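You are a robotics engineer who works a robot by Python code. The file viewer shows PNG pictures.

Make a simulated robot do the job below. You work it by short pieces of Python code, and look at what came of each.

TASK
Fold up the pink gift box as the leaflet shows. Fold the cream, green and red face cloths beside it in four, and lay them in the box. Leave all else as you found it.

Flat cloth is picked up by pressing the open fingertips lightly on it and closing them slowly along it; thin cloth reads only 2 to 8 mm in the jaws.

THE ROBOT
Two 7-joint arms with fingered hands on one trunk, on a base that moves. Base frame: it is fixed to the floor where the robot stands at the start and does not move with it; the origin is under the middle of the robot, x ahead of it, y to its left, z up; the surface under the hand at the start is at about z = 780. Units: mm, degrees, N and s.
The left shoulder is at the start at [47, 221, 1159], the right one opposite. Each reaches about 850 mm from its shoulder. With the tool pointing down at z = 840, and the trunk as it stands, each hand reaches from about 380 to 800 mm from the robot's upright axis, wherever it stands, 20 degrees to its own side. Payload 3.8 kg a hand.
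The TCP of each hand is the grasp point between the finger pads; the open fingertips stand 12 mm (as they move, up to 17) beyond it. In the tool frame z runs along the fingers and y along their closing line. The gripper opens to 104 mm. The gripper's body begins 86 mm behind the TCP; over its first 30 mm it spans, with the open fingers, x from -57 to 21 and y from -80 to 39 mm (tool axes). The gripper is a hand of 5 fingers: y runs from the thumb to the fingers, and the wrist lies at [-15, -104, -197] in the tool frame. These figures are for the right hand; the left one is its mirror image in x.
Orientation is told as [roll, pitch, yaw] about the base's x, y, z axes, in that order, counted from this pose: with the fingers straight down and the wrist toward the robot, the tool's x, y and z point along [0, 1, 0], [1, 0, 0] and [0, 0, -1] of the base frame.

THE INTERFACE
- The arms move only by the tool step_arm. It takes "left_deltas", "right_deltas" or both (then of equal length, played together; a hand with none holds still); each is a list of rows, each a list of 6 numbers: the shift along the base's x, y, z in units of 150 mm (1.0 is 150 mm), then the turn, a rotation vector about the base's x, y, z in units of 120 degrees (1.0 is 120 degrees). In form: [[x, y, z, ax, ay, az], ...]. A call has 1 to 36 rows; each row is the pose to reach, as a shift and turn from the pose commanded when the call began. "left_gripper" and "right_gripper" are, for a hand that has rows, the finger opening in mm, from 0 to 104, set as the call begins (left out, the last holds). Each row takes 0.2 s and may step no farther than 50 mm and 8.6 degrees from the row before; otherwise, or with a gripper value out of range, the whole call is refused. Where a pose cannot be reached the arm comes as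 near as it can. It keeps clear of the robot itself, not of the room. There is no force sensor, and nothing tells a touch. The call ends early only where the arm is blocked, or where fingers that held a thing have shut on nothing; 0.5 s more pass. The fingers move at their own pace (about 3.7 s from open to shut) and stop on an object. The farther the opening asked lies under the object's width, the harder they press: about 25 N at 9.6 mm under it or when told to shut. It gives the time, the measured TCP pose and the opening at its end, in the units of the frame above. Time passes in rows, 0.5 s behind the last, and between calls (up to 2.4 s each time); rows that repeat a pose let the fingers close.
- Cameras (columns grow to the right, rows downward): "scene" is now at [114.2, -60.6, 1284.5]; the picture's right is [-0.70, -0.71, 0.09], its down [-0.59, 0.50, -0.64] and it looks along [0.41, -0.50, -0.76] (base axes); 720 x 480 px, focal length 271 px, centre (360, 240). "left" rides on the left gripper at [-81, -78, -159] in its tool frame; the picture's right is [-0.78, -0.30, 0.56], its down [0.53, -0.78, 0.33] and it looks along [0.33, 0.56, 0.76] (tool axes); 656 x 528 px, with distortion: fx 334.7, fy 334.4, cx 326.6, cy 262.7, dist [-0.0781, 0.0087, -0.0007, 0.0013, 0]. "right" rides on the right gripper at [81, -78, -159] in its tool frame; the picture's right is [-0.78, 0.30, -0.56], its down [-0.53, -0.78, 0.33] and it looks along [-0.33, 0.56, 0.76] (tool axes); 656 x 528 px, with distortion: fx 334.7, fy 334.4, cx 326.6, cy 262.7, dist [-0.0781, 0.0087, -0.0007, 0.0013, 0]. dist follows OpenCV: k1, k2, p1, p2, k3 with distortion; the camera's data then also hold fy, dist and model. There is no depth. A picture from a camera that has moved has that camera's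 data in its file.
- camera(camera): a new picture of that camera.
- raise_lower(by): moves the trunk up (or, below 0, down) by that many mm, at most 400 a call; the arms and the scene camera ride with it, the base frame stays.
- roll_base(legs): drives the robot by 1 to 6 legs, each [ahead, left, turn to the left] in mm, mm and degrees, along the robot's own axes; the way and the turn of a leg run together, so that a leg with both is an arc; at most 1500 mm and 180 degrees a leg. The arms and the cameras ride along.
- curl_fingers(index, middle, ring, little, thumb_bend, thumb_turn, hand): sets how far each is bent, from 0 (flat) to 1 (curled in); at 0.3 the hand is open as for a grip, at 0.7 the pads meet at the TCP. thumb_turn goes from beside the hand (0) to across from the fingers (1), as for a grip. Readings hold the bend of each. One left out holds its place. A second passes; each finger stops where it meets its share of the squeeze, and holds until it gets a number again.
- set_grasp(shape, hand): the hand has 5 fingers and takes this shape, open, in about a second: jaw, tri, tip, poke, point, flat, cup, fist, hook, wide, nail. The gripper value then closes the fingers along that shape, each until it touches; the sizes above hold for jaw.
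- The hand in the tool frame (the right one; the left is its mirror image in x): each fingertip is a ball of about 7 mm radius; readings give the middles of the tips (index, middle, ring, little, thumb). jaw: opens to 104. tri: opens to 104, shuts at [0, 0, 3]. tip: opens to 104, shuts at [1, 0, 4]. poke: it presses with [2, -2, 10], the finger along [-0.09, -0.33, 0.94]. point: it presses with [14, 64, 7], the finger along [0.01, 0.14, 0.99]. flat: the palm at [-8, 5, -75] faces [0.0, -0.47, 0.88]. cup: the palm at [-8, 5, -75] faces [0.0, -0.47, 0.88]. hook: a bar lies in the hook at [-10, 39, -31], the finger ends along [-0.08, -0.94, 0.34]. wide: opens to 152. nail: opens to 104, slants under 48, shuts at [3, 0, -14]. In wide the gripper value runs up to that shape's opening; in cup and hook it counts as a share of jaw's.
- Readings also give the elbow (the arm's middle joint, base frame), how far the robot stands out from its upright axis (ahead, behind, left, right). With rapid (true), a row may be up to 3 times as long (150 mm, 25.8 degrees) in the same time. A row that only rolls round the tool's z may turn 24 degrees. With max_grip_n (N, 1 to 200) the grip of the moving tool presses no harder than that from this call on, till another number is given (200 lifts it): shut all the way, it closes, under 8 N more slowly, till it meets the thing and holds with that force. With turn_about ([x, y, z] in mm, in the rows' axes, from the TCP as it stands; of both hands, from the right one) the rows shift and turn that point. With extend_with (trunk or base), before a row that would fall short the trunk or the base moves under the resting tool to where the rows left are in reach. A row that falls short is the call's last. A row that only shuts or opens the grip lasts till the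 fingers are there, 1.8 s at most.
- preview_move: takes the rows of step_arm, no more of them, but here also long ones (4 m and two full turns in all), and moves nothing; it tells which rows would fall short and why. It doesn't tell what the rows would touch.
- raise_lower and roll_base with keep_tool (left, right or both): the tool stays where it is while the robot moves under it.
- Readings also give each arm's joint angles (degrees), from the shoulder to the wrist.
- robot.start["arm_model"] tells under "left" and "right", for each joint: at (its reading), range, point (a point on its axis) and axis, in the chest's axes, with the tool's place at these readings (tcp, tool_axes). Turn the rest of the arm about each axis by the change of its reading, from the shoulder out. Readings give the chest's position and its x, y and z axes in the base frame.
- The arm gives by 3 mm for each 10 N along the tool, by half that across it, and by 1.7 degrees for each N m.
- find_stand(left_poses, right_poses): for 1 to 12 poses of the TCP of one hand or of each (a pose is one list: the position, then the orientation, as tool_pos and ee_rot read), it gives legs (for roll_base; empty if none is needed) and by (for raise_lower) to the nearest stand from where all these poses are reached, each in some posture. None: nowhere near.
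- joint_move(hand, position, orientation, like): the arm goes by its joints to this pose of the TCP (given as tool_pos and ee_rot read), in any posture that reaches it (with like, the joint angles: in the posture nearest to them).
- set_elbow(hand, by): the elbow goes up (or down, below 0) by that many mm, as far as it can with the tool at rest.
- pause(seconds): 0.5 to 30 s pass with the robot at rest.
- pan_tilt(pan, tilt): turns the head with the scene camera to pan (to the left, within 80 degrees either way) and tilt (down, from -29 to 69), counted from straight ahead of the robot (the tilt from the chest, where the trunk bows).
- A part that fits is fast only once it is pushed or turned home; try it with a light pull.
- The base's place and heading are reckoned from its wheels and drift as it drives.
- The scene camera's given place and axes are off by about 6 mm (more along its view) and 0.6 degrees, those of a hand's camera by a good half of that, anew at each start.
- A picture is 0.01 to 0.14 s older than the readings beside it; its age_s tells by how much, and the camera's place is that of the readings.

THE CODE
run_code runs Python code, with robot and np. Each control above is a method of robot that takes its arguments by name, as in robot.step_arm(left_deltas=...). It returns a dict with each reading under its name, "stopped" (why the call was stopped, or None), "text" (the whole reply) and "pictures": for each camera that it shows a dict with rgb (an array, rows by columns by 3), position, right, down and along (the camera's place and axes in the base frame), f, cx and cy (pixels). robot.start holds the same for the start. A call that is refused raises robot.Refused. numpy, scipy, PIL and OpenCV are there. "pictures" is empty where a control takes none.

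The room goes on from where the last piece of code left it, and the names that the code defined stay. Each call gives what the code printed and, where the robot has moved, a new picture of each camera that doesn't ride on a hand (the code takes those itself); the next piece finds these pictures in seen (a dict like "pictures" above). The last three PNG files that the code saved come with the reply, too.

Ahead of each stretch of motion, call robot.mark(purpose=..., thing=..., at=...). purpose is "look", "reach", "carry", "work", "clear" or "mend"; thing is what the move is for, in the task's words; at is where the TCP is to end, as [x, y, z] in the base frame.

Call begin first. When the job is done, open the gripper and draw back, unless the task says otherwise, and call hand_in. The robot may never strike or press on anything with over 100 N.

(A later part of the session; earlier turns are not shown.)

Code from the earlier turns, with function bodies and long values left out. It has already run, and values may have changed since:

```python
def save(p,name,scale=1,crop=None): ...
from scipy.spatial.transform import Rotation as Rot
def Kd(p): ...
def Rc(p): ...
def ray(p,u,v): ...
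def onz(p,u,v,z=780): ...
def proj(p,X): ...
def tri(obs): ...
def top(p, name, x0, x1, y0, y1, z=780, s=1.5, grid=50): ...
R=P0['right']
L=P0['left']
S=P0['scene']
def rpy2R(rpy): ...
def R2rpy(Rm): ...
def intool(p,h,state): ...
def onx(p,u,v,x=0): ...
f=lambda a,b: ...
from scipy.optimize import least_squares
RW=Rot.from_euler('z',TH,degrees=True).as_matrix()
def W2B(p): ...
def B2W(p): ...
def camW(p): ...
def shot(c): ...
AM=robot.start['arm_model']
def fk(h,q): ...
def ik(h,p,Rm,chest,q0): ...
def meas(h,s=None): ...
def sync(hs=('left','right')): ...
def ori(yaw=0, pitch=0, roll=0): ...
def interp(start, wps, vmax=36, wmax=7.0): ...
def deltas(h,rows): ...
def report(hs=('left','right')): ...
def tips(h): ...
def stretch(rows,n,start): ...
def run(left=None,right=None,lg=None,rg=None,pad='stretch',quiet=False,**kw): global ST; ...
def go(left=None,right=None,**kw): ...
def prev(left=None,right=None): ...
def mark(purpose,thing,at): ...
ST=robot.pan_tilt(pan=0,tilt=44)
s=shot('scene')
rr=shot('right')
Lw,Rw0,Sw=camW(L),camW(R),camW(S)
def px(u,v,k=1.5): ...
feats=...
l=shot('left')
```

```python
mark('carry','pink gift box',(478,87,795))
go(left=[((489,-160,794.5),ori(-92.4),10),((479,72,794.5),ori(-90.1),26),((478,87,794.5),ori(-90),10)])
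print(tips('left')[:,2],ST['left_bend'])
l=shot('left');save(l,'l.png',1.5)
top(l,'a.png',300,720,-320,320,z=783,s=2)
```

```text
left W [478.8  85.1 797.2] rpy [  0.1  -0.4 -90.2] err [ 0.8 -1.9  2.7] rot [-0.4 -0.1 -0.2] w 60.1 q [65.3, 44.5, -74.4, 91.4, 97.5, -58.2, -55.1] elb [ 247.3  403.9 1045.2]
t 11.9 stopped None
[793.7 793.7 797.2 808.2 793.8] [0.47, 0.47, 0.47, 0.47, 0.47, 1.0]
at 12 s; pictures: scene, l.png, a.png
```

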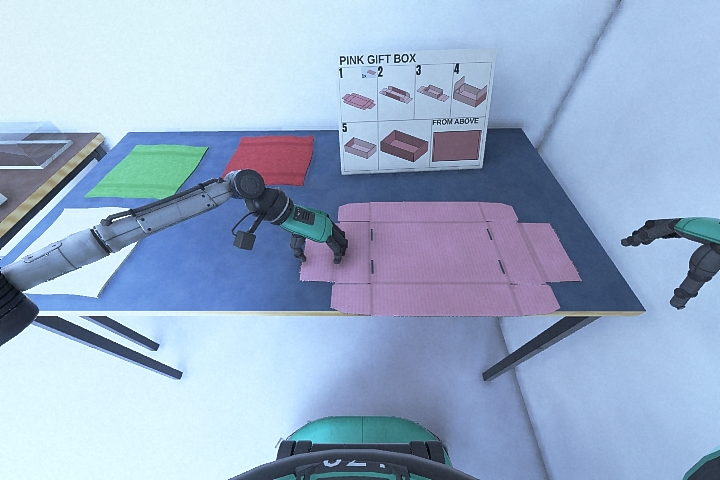

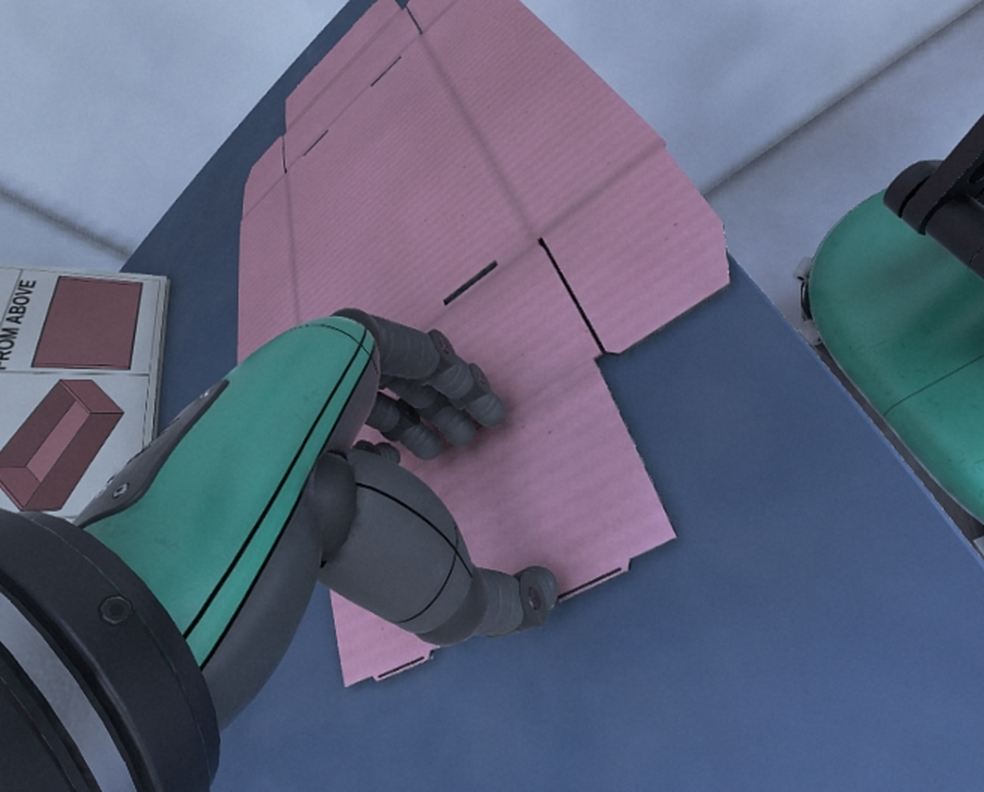

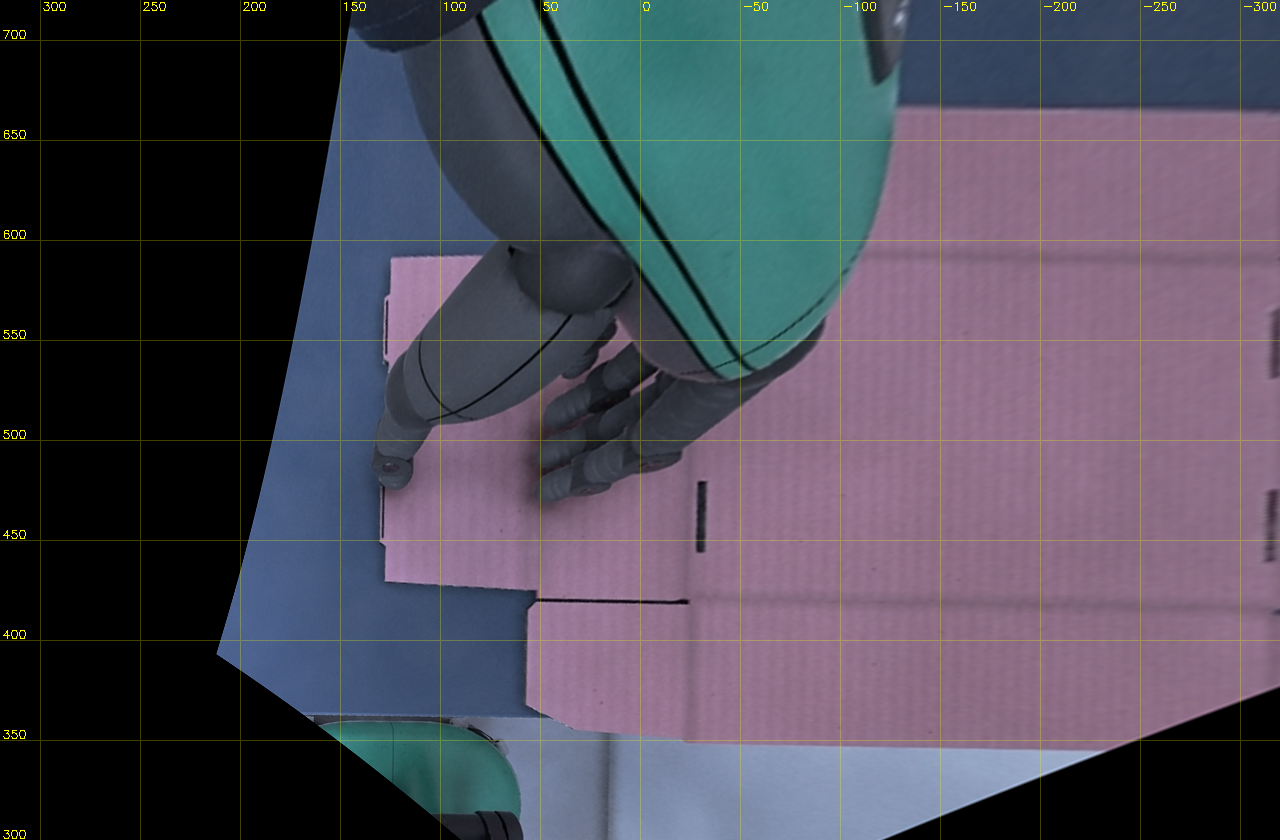

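```python
def chestW():
    return B2W(ST['chest position']),RW.T@np.array(ST['chest axes']).T
ch=chestW()
q0=np.array(ST['right_joint angles'])
Rn=ori(10,-50)
for tgt,Rm in [((380,-250,900),Rn),((400,-280,920),ori(10,-35))]:
  for seed in ([10,35,-60,115,-50,-60,70],[20,45,-70,115,0,-60,40]):
    q,e,el=ik('right',tgt,Rm,ch,np.array(seed,float));print(q,e,el)
  for t in np.linspace(0,1,9):
    a,b,pts=fk('right',q0+(q-q0)*t);print('   ',ch[0]+ch[1]@a,ch[0]+ch[1]@pts[3],ch[0]+ch[1]@pts[5])
for tgt in [(388,-230,817),(478,-230,880)]:
    q,e,el=ik('right',tgt,Rn,ch,q);print(q,e,el)
print(ik('right',(620,-230,810),ori(0,20),ch,np.array([60,45,-70,90,0,-60,0.])))
```

```text
[  4.6  97.1 -58.3 141.  -72.4 -63.  134.5] 5.052840743487305 [  58.1 -514.4 1170. ]
[ 12.8  96.6 -66.2 141.  -72.8 -62.  134.1] 5.0551644324296765 [  53.3 -514.6 1167.3]
    [ 371.2 -488.5  899.8] [  75.2 -436.8 1356.4] [ 266.9 -503.7 1097. ]
    [ 336.  -487.6  857.8] [  69.4 -453.9 1336.7] [ 251.6 -491.  1064.9]
    [ 315.  -483.3  825.8] [  64.4 -469.1 1315.5] [ 237.5 -473.4 1035.3]
    [ 309.6 -472.2  803.4] [  60.1 -482.3 1292.9] [ 224.3 -451.6 1009.1]
    [ 318.5 -450.5  791.4] [  56.8 -493.3 1269.2] [ 212.1 -426.3  986.6]
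    [ 337.3 -415.9  792.1] [  54.4 -502.1 1244.5] [ 200.7 -398.1  968.4]
    [ 359.3 -368.3  808.7] [  53.  -508.6 1219.1] [ 190.  -368.   954.7]
    [ 376.9 -311.3  843.4] [  52.6 -512.8 1193.3] [ 179.7 -336.7  945.7]
    [ 382.  -251.4  896.4] [  53.3 -514.6 1167.3] [ 169.6 -305.   941.5]
[ -7.6 120.2 -35.4 141.  -53.1 -50.6 149. ] 23.204986704208473 [  99.6 -482.8 1280.8]
[  1.5 114.9 -42.1 141.  -52.9 -45.7 144. ] 23.21052369761996 [  74.6 -494.8 1261.6]
    [ 371.2 -488.5  899.8] [  75.2 -436.8 1356.4] [ 266.9 -503.7 1097. ]
    [ 352.2 -477.4  873. ] [  75.6 -445.9 1345.8] [ 263.  -486.2 1077.9]
    [ 342.4 -467.6  853.7] [  75.9 -454.6 1334.8] [ 258.5 -467.7 1061. ]
    [ 342.6 -455.8  841.4] [  76.  -462.7 1323.4] [ 253.4 -448.3 1046.3]
    [ 352.  -438.9  836.2] [  76.  -470.3 1311.7] [ 247.9 -428.3 1033.9]
    [ 368.  -414.4  839.2] [  75.9 -477.3 1299.6] [ 241.8 -407.9 1023.7]
    [ 386.8 -380.8  851.5] [  75.6 -483.7 1287.2] [ 235.3 -387.3 1015.8]
    [ 403.7 -338.6  874.2] [  75.2 -489.6 1274.6] [ 228.4 -366.7 1010.2]
    [ 413.7 -289.7  908.1] [  74.6 -494.8 1261.6] [ 221.2 -346.4 1006.8]
[ -3.4  77.5 -53.3 127.4 -79.9 -57.9 129.9] 0.002024400663683696 [  43.6 -501.4 1071.4]
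[  9.4  76.6 -46.  127.9 -60.2 -45.1 119.8] 0.001710517931096982 [  66.  -500.7 1071.7]
(array([ 60.4,  26.3, -43.1,  62.8,  42.4, -80.4,  19.8]), np.float64(0.001633047072108009), array([ 272.9, -334.5, 1014.1]))
at 12 s; pictures: none, as the robot has not moved
```

```python
def ik(h,p,Rm,chest,q0):
    cp,cR=chest;q0=np.array(q0,float)
    pl=cR.T@(np.array(p)-cp);Rl=cR.T@Rm
    lo,hi=np.array(AM[h]['range']).T
    q=np.clip(q0,lo+3.1,hi-3.1)
    for w in(1.0,0.2,0.02):
        def res(q):
            a,b,_=fk(h,q)
            return np.r_[a-pl,Rot.from_matrix(b@Rl.T).as_rotvec()*300,(q-q0)*w]
        s=least_squares(res,q,bounds=(lo+3,hi-3),max_nfev=40);q=s.x
    return s.x,round(float(np.linalg.norm(s.fun[:6])),1),cp+cR@fk(h,s.x)[2][3]
for tgt,Rm in [((430,-270,900),ori(10,-25)),((430,-270,930),ori(10,-15))]:
  for seed in ([30,35,-60,115,0,-60,40],):
    q,e,el=ik('right',tgt,Rm,ch,np.array(seed,float));print(q,e,el)
  for t in np.linspace(0,1,9):
    a,b,pts=fk('right',q0+(q-q0)*t);print('   ',ch[0]+ch[1]@a,ch[0]+ch[1]@pts[3],ch[0]+ch[1]@pts[5])
for tgt in [(388,-230,817),(478,-230,880)]:
    q,e,el=ik('right',tgt,Rn,ch,q);print(q,e,el)
```

```text
[ 42.9  99.2 -66.9 141.   -6.8 -33.7  93.7] 0.7 [  40.1 -514.  1182. ]
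    [ 371.2 -488.5  899.8] [  75.2 -436.8 1356.4] [ 266.9 -503.7 1097. ]
    [ 358.7 -474.8  881.6] [  57.7 -452.8 1339.4] [ 256.9 -491.7 1080. ]
    [ 353.3 -456.2  866.2] [  43.4 -467.2 1319.7] [ 251.  -475.2 1064.1]
    [ 355.  -433.3  854.9] [  32.7 -479.8 1298. ] [ 248.4 -454.8 1050.3]
    [ 363.  -406.8  848.8] [  26.  -490.6 1274.8] [ 248.6 -430.9 1039.5]
    [ 376.3 -376.8  849.4] [  23.4 -499.5 1250.9] [ 250.6 -404.4 1032.3]
    [ 393.4 -343.8  857.5] [  24.9 -506.3 1227. ] [ 253.5 -375.9 1029. ]
    [ 412.2 -308.1  874.1] [  30.6 -511.2 1203.9] [ 256.2 -346.2 1029.7]
    [ 430.5 -270.2  899.7] [  40.1 -514.  1182. ] [ 257.9 -316.  1034.3]
[ 45.6  99.1 -55.1 141.   34.3 -37.9  63.9] 1.4 [  41.6 -513.6 1187.2]
    [ 371.2 -488.5  899.8] [  75.2 -436.8 1356.4] [ 266.9 -503.7 1097. ]
    [ 370.3 -470.7  889.8] [  57.2 -452.5 1339.8] [ 263.5 -488.  1085.5]
    [ 373.3 -448.6  882.5] [  42.6 -466.7 1320.5] [ 263.5 -468.9 1076.3]
    [ 379.7 -423.   878.8] [  31.8 -479.2 1299.2] [ 266.1 -446.9 1069.9]
    [ 388.6 -394.8  879.3] [  25.2 -489.8 1276.5] [ 270.3 -422.4 1067.1]
    [ 399.2 -364.7  884.5] [  22.9 -498.7 1253.1] [ 275.3 -396.1 1068.1]
    [ 410.5 -333.5  894.7] [  25.  -505.6 1230. ] [ 280.  -368.5 1073. ]
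    [ 421.5 -301.9  909.9] [  31.3 -510.6 1207.8] [ 283.3 -340.2 1081.5]
    [ 431.1 -270.5  929.6] [  41.6 -513.6 1187.2] [ 284.5 -311.8 1093.3]
[ 22.2  79.7 -80.4 127.4 -77.4 -62.7 131. ] 0.0 [  67.7 -503.7 1082.6]
[ 33.6  79.6 -71.8 127.9 -59.4 -49.7 123.4] 0.0 [  85.9 -503.9 1091.5]
at 12 s; pictures: none, as the robot has not moved
```

```python
def ik(h,p,Rm,chest,q0,wq=(1,4,1,0.1,0.5,0.5,0.5)):
    cp,cR=chest;q0=np.array(q0,float);wq=np.array(wq)
    pl=cR.T@(np.array(p)-cp);Rl=cR.T@Rm
    lo,hi=np.array(AM[h]['range']).T
    q=np.clip(q0,lo+3.1,hi-3.1)
    for w in(0.3,0.02):
        def res(q):
            a,b,_=fk(h,q)
            return np.r_[a-pl,Rot.from_matrix(b@Rl.T).as_rotvec()*300,(q-q0)*w*wq]
        s=least_squares(res,q,bounds=(lo+3,hi-3),max_nfev=40);q=s.x
    return s.x,round(float(np.linalg.norm(s.fun[:6])),1),cp+cR@fk(h,s.x)[2][3]
for tgt,Rm in [((400,-270,880),ori(35,-35))]:
  for seed in ([20,45,-60,115,0,-60,40],[10,55,-40,115,0,-20,60]):
    q,e,el=ik('right',tgt,Rm,ch,np.array(seed,float));print(q,e,el)
    for t in np.linspace(0,1,9):
        a,b,pts=fk('right',q0+(q-q0)*t);print('   ',ch[0]+ch[1]@a,ch[0]+ch[1]@pts[3],ch[0]+ch[1]@pts[5])
for tgt in [(381,-210,817),(470,-210,880)]:
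    q,e,el=ik('right',tgt,ori(35,-50),ch,q);print(q,e,el)
```

```text
[ 46.3 103.3 -81.3 129.3  65.6  20.2   3.3] 0.1 [  21.  -512.1 1192.5]
    [ 371.2 -488.5  899.8] [  75.2 -436.8 1356.4] [ 266.9 -503.7 1097. ]
    [ 364.5 -476.   890.9] [  55.6 -451.6 1341.1] [ 252.1 -504.4 1082.1]
    [ 361.8 -458.   881.9] [  39.1 -464.9 1323.1] [ 241.1 -500.3 1065.3]
    [ 362.9 -435.   874.1] [  26.1 -476.8 1302.8] [ 234.  -491.7 1047.8]
    [ 367.2 -407.7  868.4] [  17.  -487.1 1281.1] [ 230.8 -478.9 1030.6]
    [ 374.1 -376.8  865.7] [  12.  -495.7 1258.4] [ 231.  -462.5 1014.7]
    [ 382.5 -343.1  866.6] [  11.  -502.8 1235.7] [ 234.1 -442.8 1000.9]
    [ 391.5 -307.2  871.3] [  14.1 -508.3 1213.5] [ 239.3 -420.6  989.8]
    [ 400.  -270.   879.9] [  21.  -512.1 1192.5] [ 245.9 -396.2  981.6]
[-45.6  53.7  29.  129.3 -66.8  20.9 117.6] 0.0 [ -70.8 -464.2 1041.4]
    [ 371.2 -488.5  899.8] [  75.2 -436.8 1356.4] [ 266.9 -503.7 1097. ]
    [ 382.3 -391.8  856.8] [  92.6 -467.1 1312.5] [ 288.9 -460.2 1048.2]
    [ 382.4 -305.2  838.3] [  99.2 -490.1 1264. ] [ 299.9 -417.8 1013. ]
    [ 379.7 -237.1  839.2] [  94.5 -505.4 1213.8] [ 303.7 -382.4  991.2]
    [ 379.7 -192.5  851.6] [  78.4 -512.9 1165.3] [ 302.9 -358.4  980.4]
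    [ 384.6 -173.6  867.2] [  51.9 -512.3 1121.5] [ 298.2 -348.3  976.9]
    [ 393.1 -180.8  879.4] [  16.7 -503.9 1084.9] [ 288.7 -352.7  977.2]
    [ 400.7 -213.5  883.9] [ -25.2 -487.8 1057.7] [ 272.  -369.8  979. ]
    [ 400.  -270.   879.9] [ -70.8 -464.2 1041.4] [ 245.8 -396.2  981.6]
[-37.8  47.3   3.2 120.2  -4.6  22.2  38.1] 0.0 [ -75.8 -436.2  999.6]
[-18.   50.9  -0.  118.8 -34.4  13.6  78.2] 0.0 [  -9.4 -447.5  980.1]
at 12 s; pictures: none, as the robot has not moved
```

```python
rng=np.random.default_rng(0)
def ik_q2(h,p,Rm,chest,q0,q2):
    cp,cR=chest;pl=cR.T@(np.array(p)-cp);Rl=cR.T@Rm
    lo,hi=np.array(AM[h]['range']).T
    def res(q):
        a,b,_=fk(h,q);return np.r_[a-pl,Rot.from_matrix(b@Rl.T).as_rotvec()*300,(q[1]-q2)*3]
    s=least_squares(res,np.clip(q0,lo+3.1,hi-3.1),bounds=(lo+3,hi-3),max_nfev=40)
    return s.x,float(np.linalg.norm(s.fun)),cp+cR@fk(h,s.x)[2][3]
def sols(h,p,Rm,chest,q2s=(20,40,60),n=8):
    out=[]
    for q2 in q2s:
        for i in range(n):
            s0=np.array([rng.uniform(-20,70),q2,rng.uniform(-90,0),100,rng.uniform(-120,120),rng.uniform(-80,80),rng.uniform(-120,120)])
            q,e,el=ik_q2(h,p,Rm,chest,s0,q2)
            if e<1 and not any(np.abs(q-o).max()<3 for o in out): out.append(q);print(q,el)
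    return out
for tgt,Rm in [((400,-270,880),ori(35,-35)),((381,-210,817),ori(35,-50)),((381,-210,817),ori(20,-50))]:
    print(tgt);sols('right',tgt,Rm,ch)
```

```text
(400, -270, 880)
[-23.1  20.   28.7 129.3 -95.4  54.8 126.2] [ -70.3 -333.7  913.8]
[-23.   20.   28.7 129.3  84.6 -54.8 -53.8] [ -70.2 -333.7  913.7]
[-35.1  40.   26.8 129.3  97.5 -34.4 -54.4] [ -82.7 -418.3  982.8]
[-35.1  40.   26.8 129.3 -82.4  34.4 125.6] [ -82.8 -418.3  982.8]
[-52.5  60.   32.2 129.3 -52.4  15.1 106.7] [ -59.5 -481.3 1071.2]
[-52.5  60.   32.2 129.3 127.6 -15.1 -73.2] [ -59.4 -481.3 1071.1]
(381, -210, 817)
[-33.   20.   13.6 120.1 119.2 -36.7 -98.5] [-110.3 -326.6  933.3]
[-33.   20.   13.6 120.1 -60.8  36.7  81.4] [-110.4 -326.6  933.4]
[-37.   40.    6.  120.2 -24.4  23.9  54.6] [ -90.8 -410.4  980.1]
[-37.9  60.   -2.7 120.2  29.4  24.8   9.8] [ -41.2 -472.9 1034.7]
(381, -210, 817)
[-39.5  20.    6.7 126.2 -43.5  15.7  60.7] [-135.5 -323.1  951.1]
[-40.8  40.   -0.5 126.2  39.6  14.9 -12.7] [-103.9 -407.7  987.9]
[ -40.8   40.    -0.6  126.2 -140.5  -14.9  167.4] [-103.8 -407.7  987.8]
[ -37.6   60.   -10.9  126.2 -105.   -30.6  141.8] [ -43.6 -470.8 1032.1]
[-37.7  60.  -10.9 126.2  75.   30.6 -38.2] [ -43.7 -470.8 1032.2]
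at 12 s; pictures: none, as the robot has not moved
```

```python
tgt,Rm=(385,-260,880),ori(40,-35)
q,e,el=ik_q2('right',tgt,Rm,ch,np.array([-35,40,27,129,97,-34,-54.]),45);print(q,e,el)
for t in np.linspace(0,1,9):
    a,b,pts=fk('right',q0+(q-q0)*t);Rr=ch[1]@b;pp=ch[0]+ch[1]@a
    print('   ',pp,'thumb',pp+Rr@[0,-58,10],'idx',pp+Rr@[-20,60,10],'cam',pp+Rr@[81,-78,-159],'elb',ch[0]+ch[1]@pts[3])
```

```text
[-39.9  45.   28.2 129.4 108.3 -33.5 -62.9] 1.0381176285246667e-12 [ -83.7 -436.7 1006.6]
    [ 371.2 -488.5  899.8] thumb [ 313.2 -488.   889.8] idx [ 431.1 -508.9  889.6] cam [ 294.  -407.8 1059.3] elb [  75.2 -436.8 1356.4]
    [ 387.7 -414.3  850.9] thumb [ 330.5 -423.5  840.7] idx [ 450.2 -423.2  839.8] cam [ 298.5 -357.9 1014.5] elb [  89.8 -470.1 1308.5]
    [ 394.7 -343.2  821.9] thumb [ 339.6 -360.1  809.7] idx [ 457.9 -342.   811.8] cam [ 295.5 -311.9  986.5] elb [  93.9 -494.3 1255.4]
    [ 397.  -282.5  811.5] thumb [ 344.9 -305.   795.7] idx [ 459.9 -273.   804.4] cam [ 288.6 -275.4  973.2] elb [  86.8 -508.9 1200.5]
    [ 398.  -237.9  816. ] thumb [ 349.3 -263.8  795.3] idx [ 460.  -222.2  813.7] cam [ 280.1 -252.4  970.3] elb [  68.5 -513.6 1147.1]
    [ 399.1 -213.2  829.9] thumb [ 354.2 -240.6  803.7] idx [ 459.9 -193.5  834. ] cam [ 270.1 -244.8  972.3] elb [  40.2 -508.5 1098.5]
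    [ 399.4 -209.6  847.8] thumb [ 358.5 -237.2  815.8] idx [ 458.7 -188.2  859.2] cam [ 257.3 -251.9  974.1] elb [   3.7 -493.6 1057.5]
    [ 396.  -226.3  865.4] thumb [ 359.5 -253.4  828. ] idx [ 453.4 -205.1  884.4] cam [ 239.5 -270.9  972.3] elb [ -38.6 -469.5 1026.4]
    [ 385. -260.  880.] thumb [ 353.  -286.9  838.5] idx [ 439.9 -240.1  906.2] cam [ 214.1 -297.7  965.5] elb [ -83.7 -436.7 1006.6]
at 12 s; pictures: none, as the robot has not moved
```

```python
mark('reach','pink gift box',(380,-255,905))
ST=robot.raise_lower(by=60);sync();report()
ch=chestW()
tgt,Rm=(380,-255,905),ori(40,-35)
q,e,el=ik_q2('right',tgt,Rm,ch,np.array([-35,40,27,129,97,-34,-54.]),45);print(q,e,el)
def jm(h,p,Rm,like=None):
    global ST
    kw=dict(hand=h,position=[float(x) for x in W2B(p)],orientation=[float(x) for x in R2rpy(RW@Rm)])
    if like is not None: kw['like']=[float(x) for x in like]
    ST=robot.joint_move(**kw);sync([h]);report([h])
jm('right',tgt,Rm,q)
```

```text
left W [478.2  86.4 853.9] rpy [ -0.1  -0.2 -90.2] err [0. 0. 0.] rot [0. 0. 0.] w 60.1 q [45.3, 34.6, -49.0, 86.1, 82.3, -72.7, -57.8] elb [ 214.2  366.8 1046. ]
right W [ 371.  -489.2  957.9] rpy [ 0.3  0.2 -0.5] err [0. 0. 0.] rot [0. 0. 0.] w 103.7 q [-2.8, 135.2, -42.4, 116.9, 50.1, 6.7, 72.0] elb [  70.2 -441.6 1412.8]
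t 13.2 stopped None
[-37.7  45.   19.2 123.4 109.1 -31.3 -69. ] 8.040835144262166e-12 [ -85.7 -434.2 1055.6]
right W [ 379.5 -254.9  905.1] rpy [ -0.  -35.1  40.2] err [0. 0. 0.] rot [0. 0. 0.] w 103.7 q [-36.5, 42.2, 19.9, 123.6, 106.5, -34.2, -67.8] elb [ -88.5 -424.4 1045.2]
t 16.4 stopped None
at 16 s; pictures: scene
```

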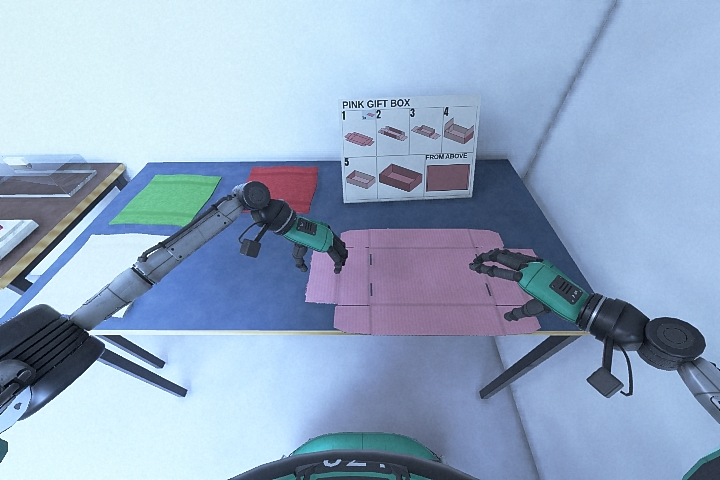

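```python
def at(tip,Rm,off,v=None):
    w=(np.array(tip,float)-Rm@np.array(off,float),Rm)
    return w+(v,) if v else w
TH_OFF=np.array([0,-58.,1.7])
Rn=ori(40,-50)
mark('reach','pink gift box',at((322,-250,772),Rn,TH_OFF)[0])
go(left=[((500,-65,835),ori(-90)),((503,-78,806),None,15),((503,-78,794),None,6)],
   right=[at((318,-262,815),ori(40,-45),TH_OFF,15),at((322,-250,772),Rn,TH_OFF,10)])
print(tips('right'))
l=shot('left');rr=shot('right');save(l,'l.png',1.5);save(rr,'r.png',1.5)
top(l,'a.png',280,700,-480,100,z=783,s=2)
```

```text
left W [503.2 -78.  797.5] rpy [  0.2  -0.1 -89.7] err [0.2 0.  3.5] rot [-0.1 -0.2  0.3] w 59.8 q [51.5, 6.4, -56.8, 58.5, 71.5, -63.3, -56.8] elb [ 259.2  227.1 1036. ]
right W [ 350.3 -226.9  817.1] rpy [  0.  -50.2  39.7] err [ 0.8  0.  -0.4] rot [ 0.1 -0.2 -0.3] w 103.7 q [-31.0, 16.2, 15.4, 105.2, 121.8, -51.3, -107.8] elb [-108.8 -309.1  977.9]
t 18.8 stopped None
[[ 376.3 -196.8  859.9]
 [ 388.7 -208.9  859.8]
 [ 397.9 -223.9  862.6]
 [ 394.7 -245.3  873.5]
 [ 322.8 -249.7  771.8]]
at 19 s; pictures: scene, l.png, r.png, a.png
```

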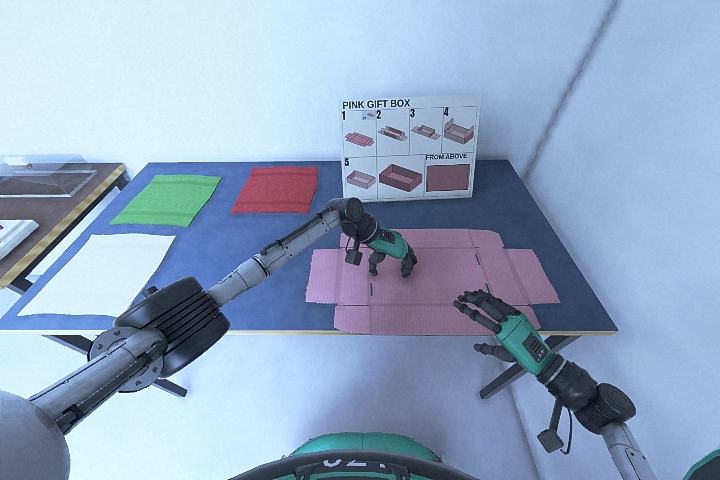

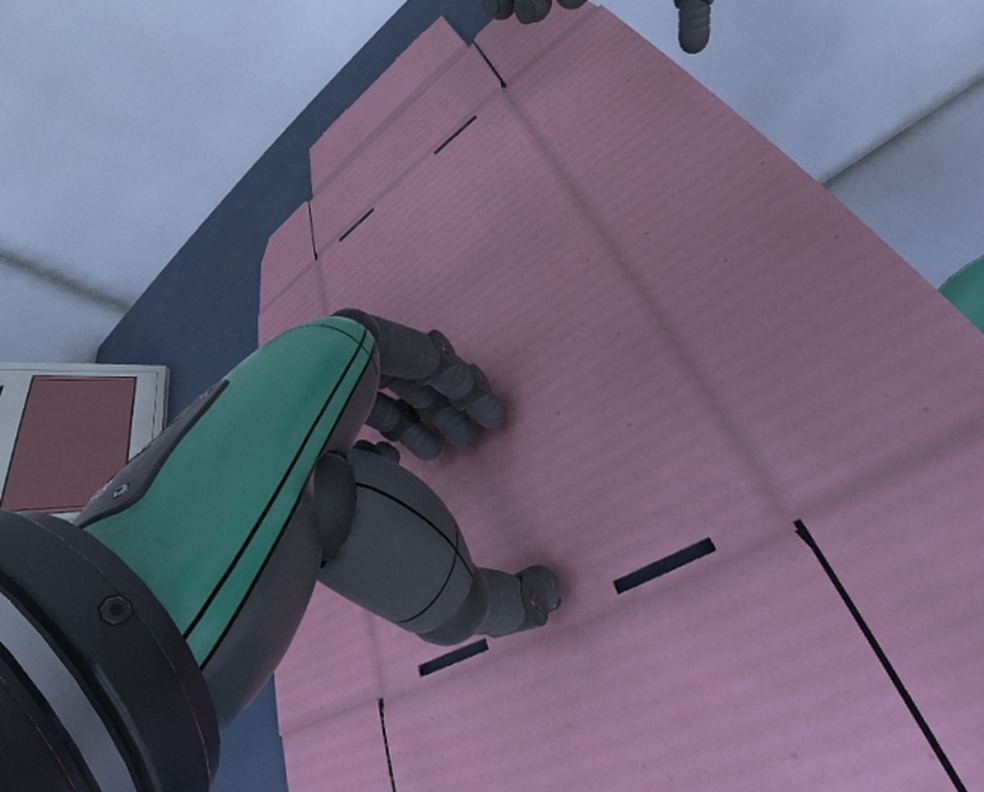

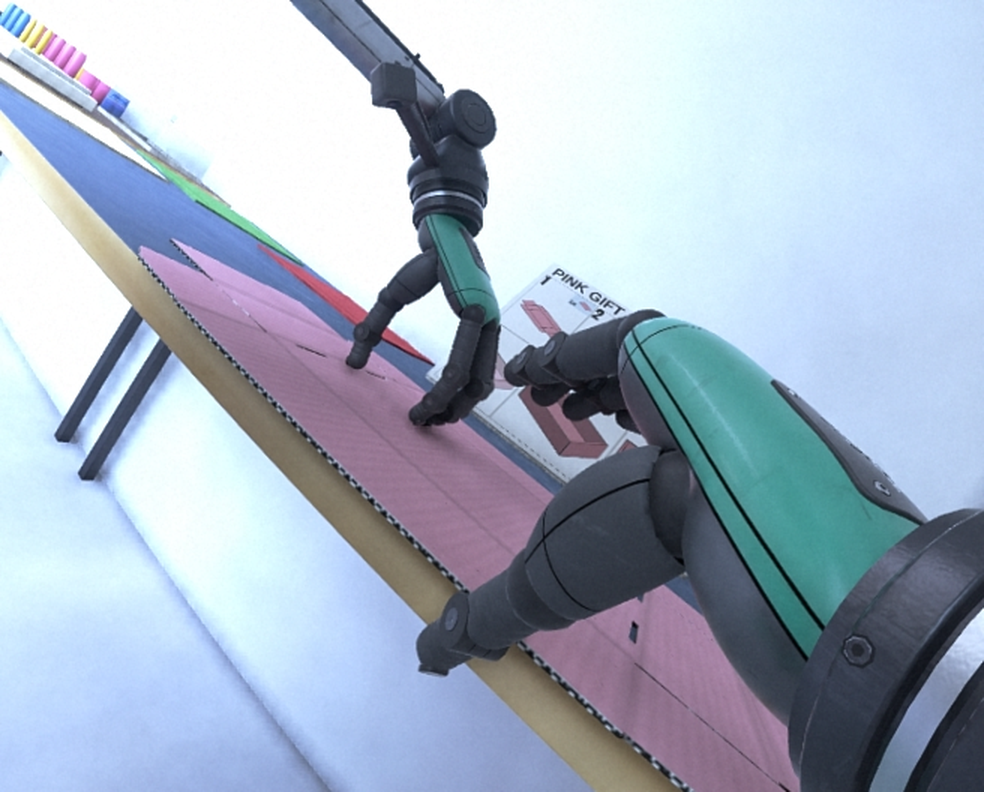

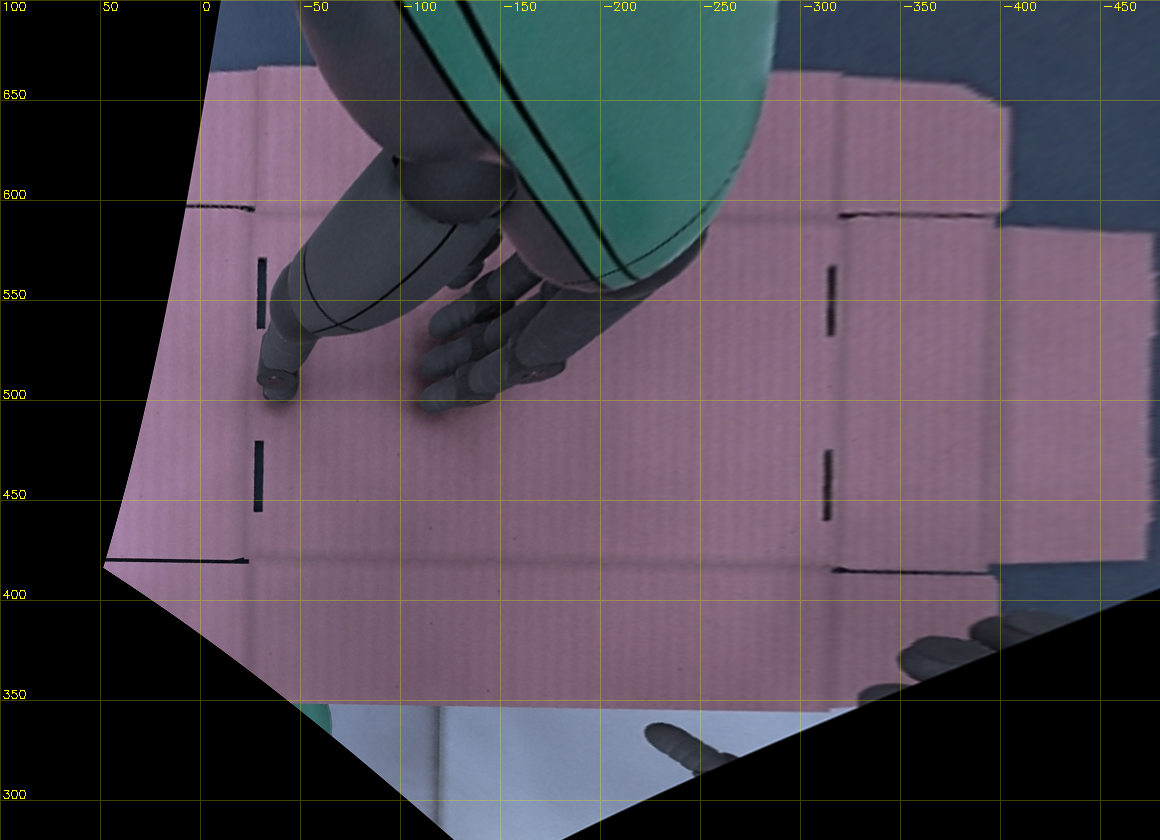

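```python
def arc(c,e,phi,rho,d):
    # c crease point, e outward unit vector of the flat flap; returns point behind the flap
    f=np.radians(phi);e=np.array(e,float);z=np.array([0,0,1.])
    return np.array(c,float)+rho*(np.cos(f)*e+np.sin(f)*z)+d*(np.sin(f)*e-np.cos(f)*z)
cN=(414,-250,781.5);eN=(-1,0,0)
mark('work','pink gift box: near long wall',at(arc(cN,eN,120,56,9),Rn,TH_OFF)[0])
go(right=[at((338,-250,764),Rn,TH_OFF,20),at((345,-250,768),Rn,TH_OFF,8),at((345,-250,790),Rn,TH_OFF,11),at((349,-250,800),Rn,TH_OFF,12),at(arc(cN,eN,40,64,9),Rn,TH_OFF,12)])
report(['left'])
l=shot('left');rr=shot('right');save(l,'l.png',1.5);save(rr,'r.png',1.5)
```

```text
right W [ 387.5 -227.   860.8] rpy [  0.  -50.1  39.8] err [ 0.8 -0.1 -0.5] rot [ 0.1 -0.1 -0.2] w 99.1 q [-27.6, 21.6, 14.1, 109.9, 119.4, -45.4, -98.1] elb [ -89.  -334.3  978.2]
t 20.9 stopped None
left W [504.2 -78.1 797.7] rpy [  0.4  -0.2 -89.6] err [ 1.2 -0.1  3.7] rot [-0.2 -0.4  0.4] w 59.5 q [51.4, 6.4, -56.8, 58.6, 71.5, -63.1, -56.8] elb [ 259.2  227.1 1036. ]
t 20.9 stopped None
at 21 s; pictures: scene, l.png, r.png
```

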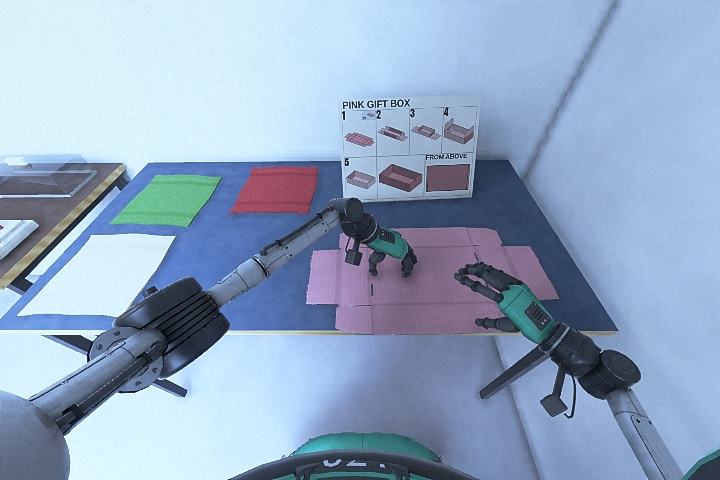

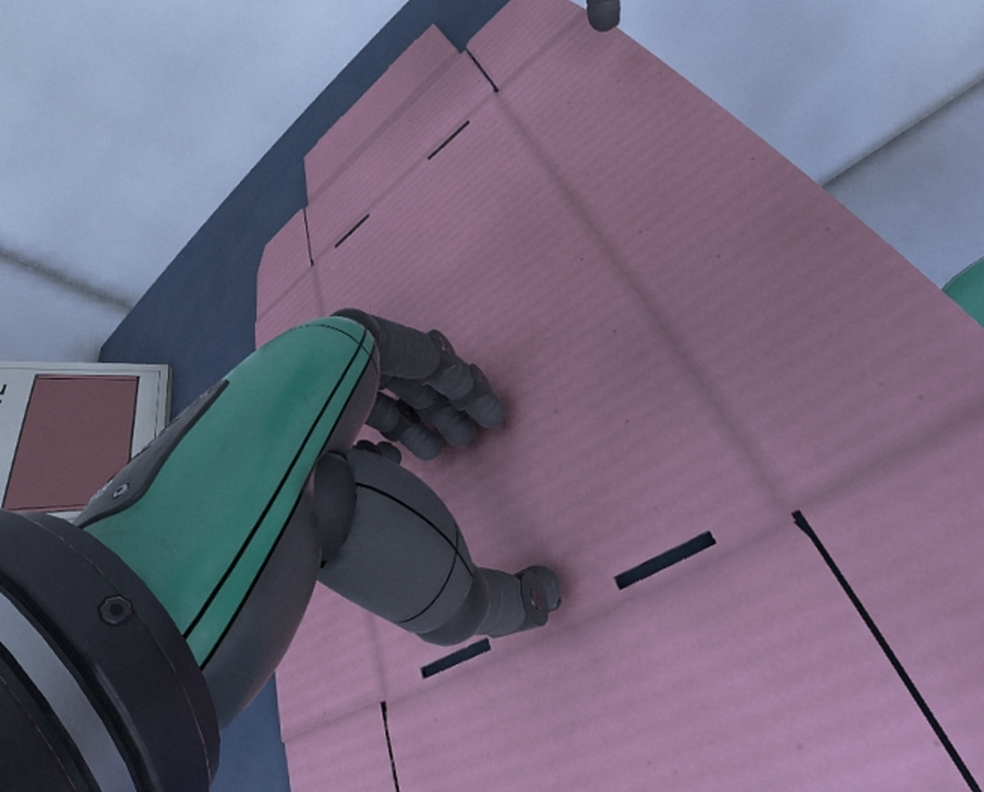

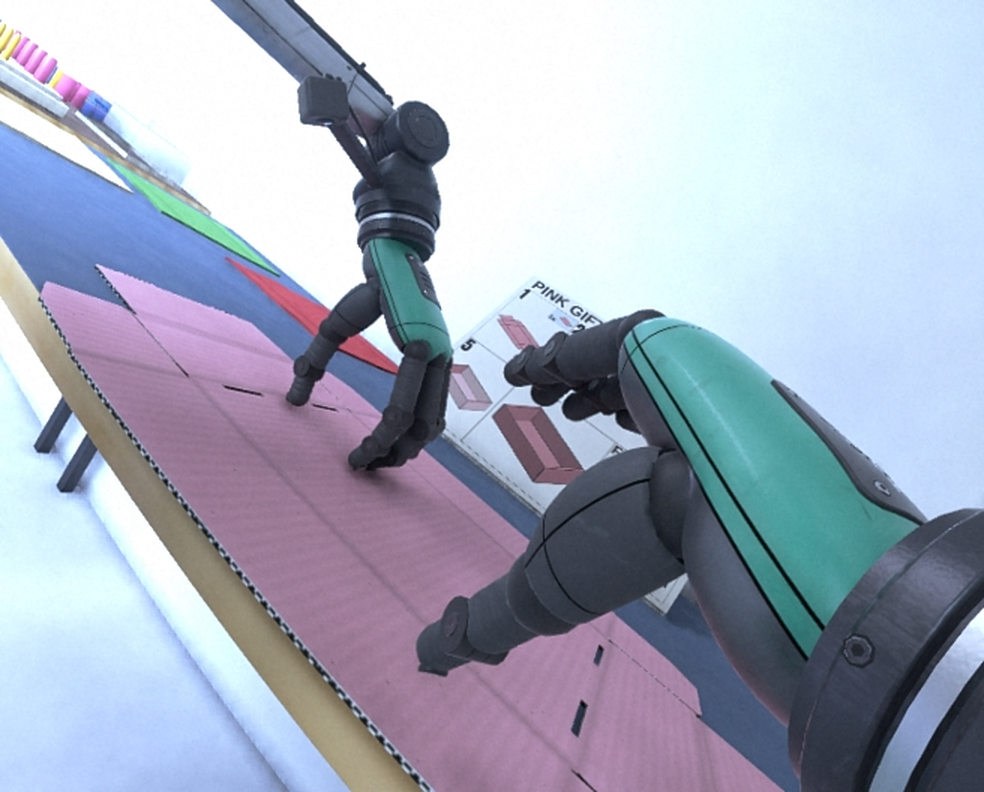

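```python
top(l,'a.png',280,700,-480,100,z=783,s=2)
save(rr,'r.png',8,(175,190,325,330))
top(rr,'b.png',280,700,-480,100,z=783,s=2)
print(ST['right_fingertips'],ST['right_bend'],ST['left_fingertips'])
```

```text
[[6.5, 58.0, 2.7], [-10.7, 59.1, 4.2], [-28.1, 59.6, 0.4], [-42.5, 57.7, -18.9], [0.0, -57.7, 1.5]] [0.3, 0.3, 0.3, 0.3, 0.33, 0.97] [[-5.5, 35.7, 3.9], [10.6, 37.1, 3.8], [26.7, 38.6, 0.3], [40.6, 36.2, -11.1], [0.2, -38.3, 3.1]]
at 21 s; pictures: a.png, r.png, b.png
```

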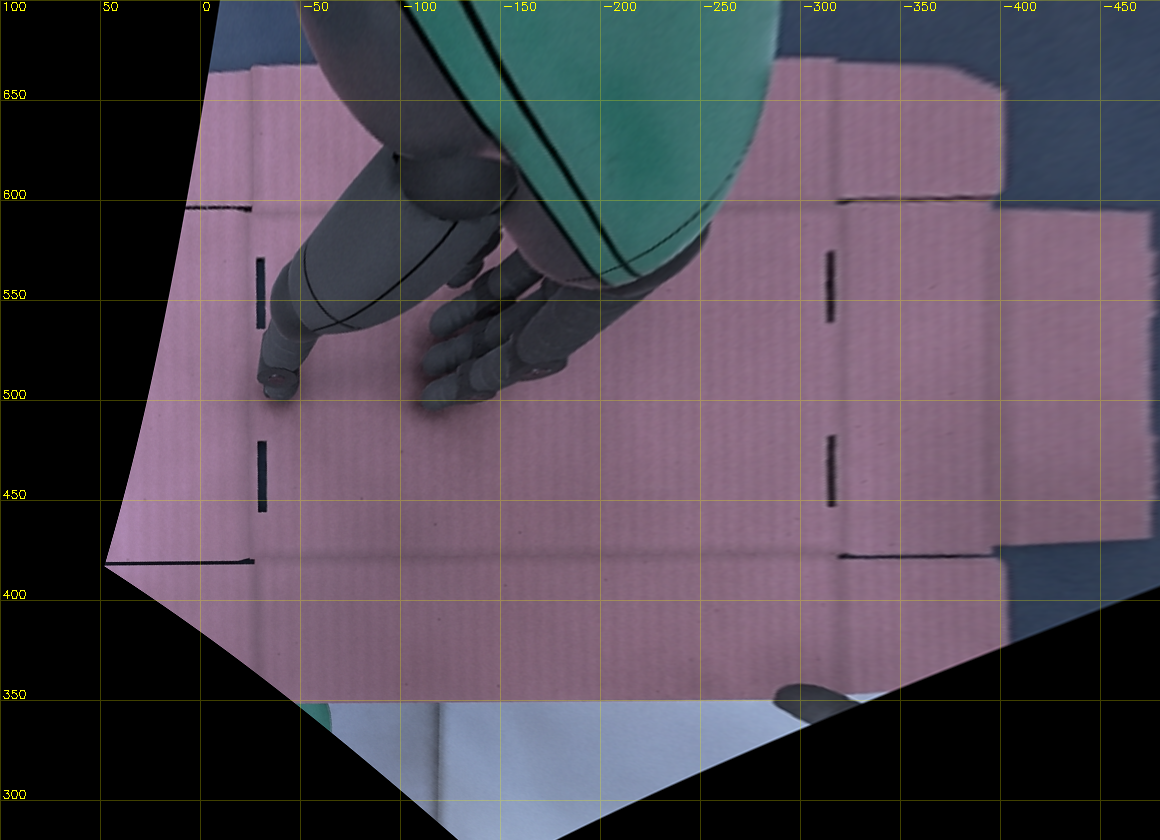

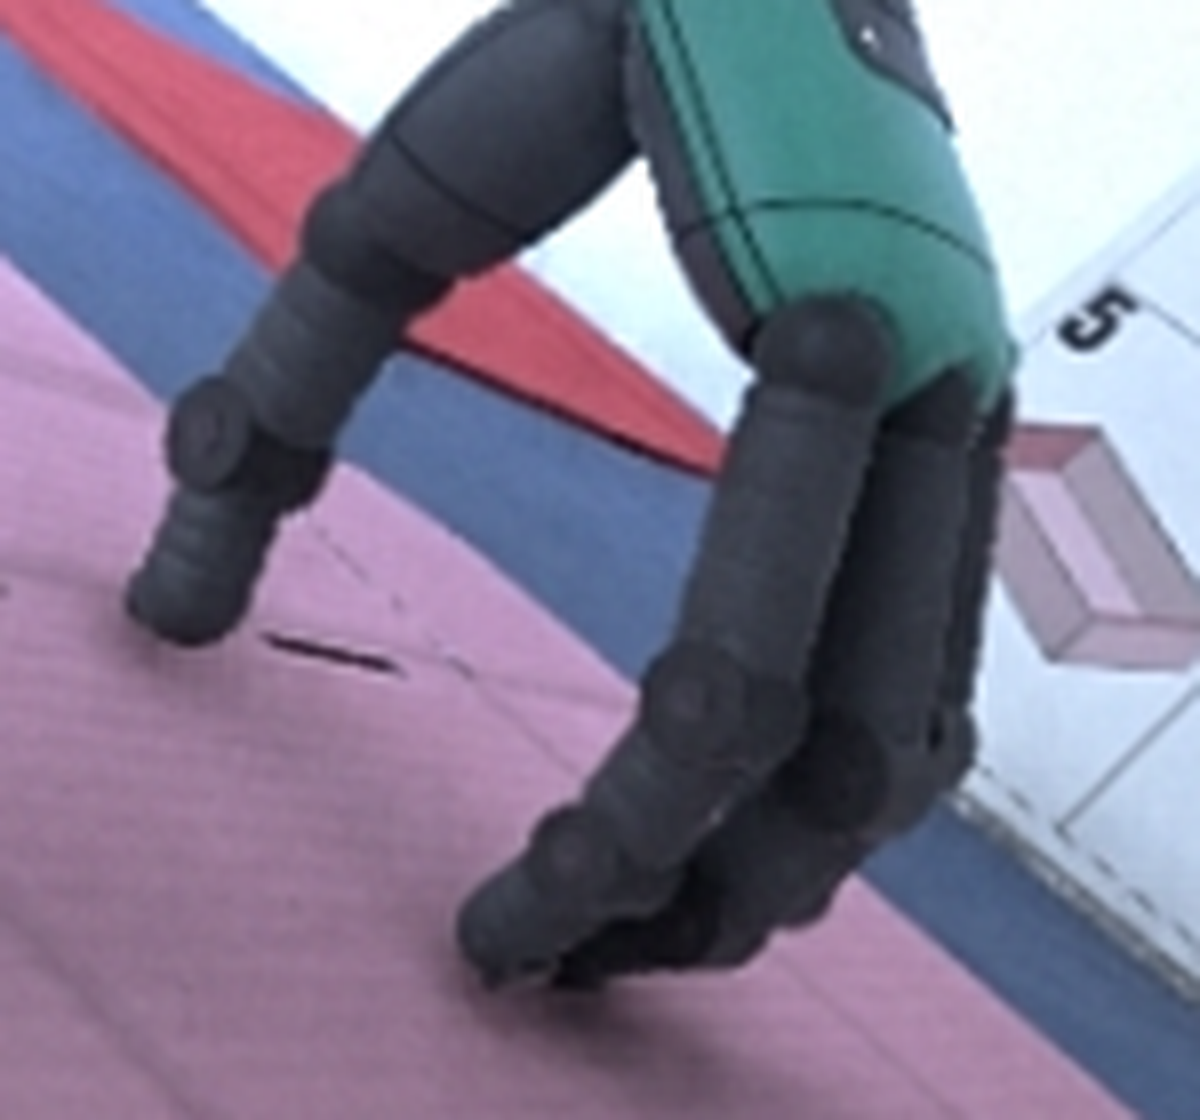

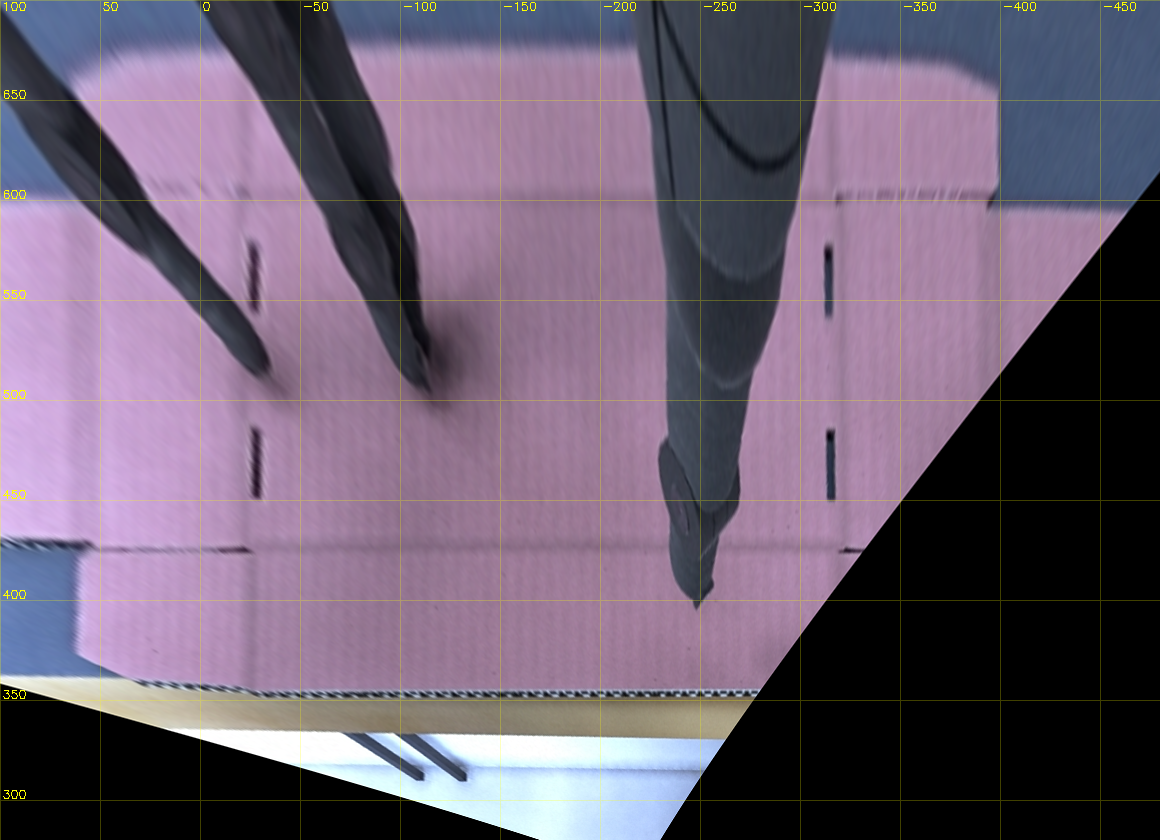

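```python
mark('mend','pink gift box',(506,-125,805))
go(left=[((506,-125,808),ori(-90),20)],right=[at((312,-245,800),Rn,TH_OFF,25)],rg=104,quiet=True)
ST=robot.set_grasp(shape='wide',hand='left')
print(ST['left_fingertips'],ST['left_bend'],ST['left_gripper_width']);print(tips('left'))
rr=shot('right');save(rr,'r.png',4,(150,120,400,380))
```

```text
[[-6.6, 82.1, -13.9], [11.3, 79.4, -11.2], [27.9, 82.3, -15.0], [45.2, 74.6, -34.0], [1.1, -82.8, -13.6]] [0.15, 0.18, 0.14, 0.03, 0.0, 1.0] 148.8
[[ 499.9 -206.4  822.3]
 [ 517.8 -203.6  819.6]
 [ 534.4 -206.5  823.4]
 [ 551.6 -198.8  842.5]
 [ 506.7  -41.5  822.8]]
at 23 s; pictures: scene, r.png
```

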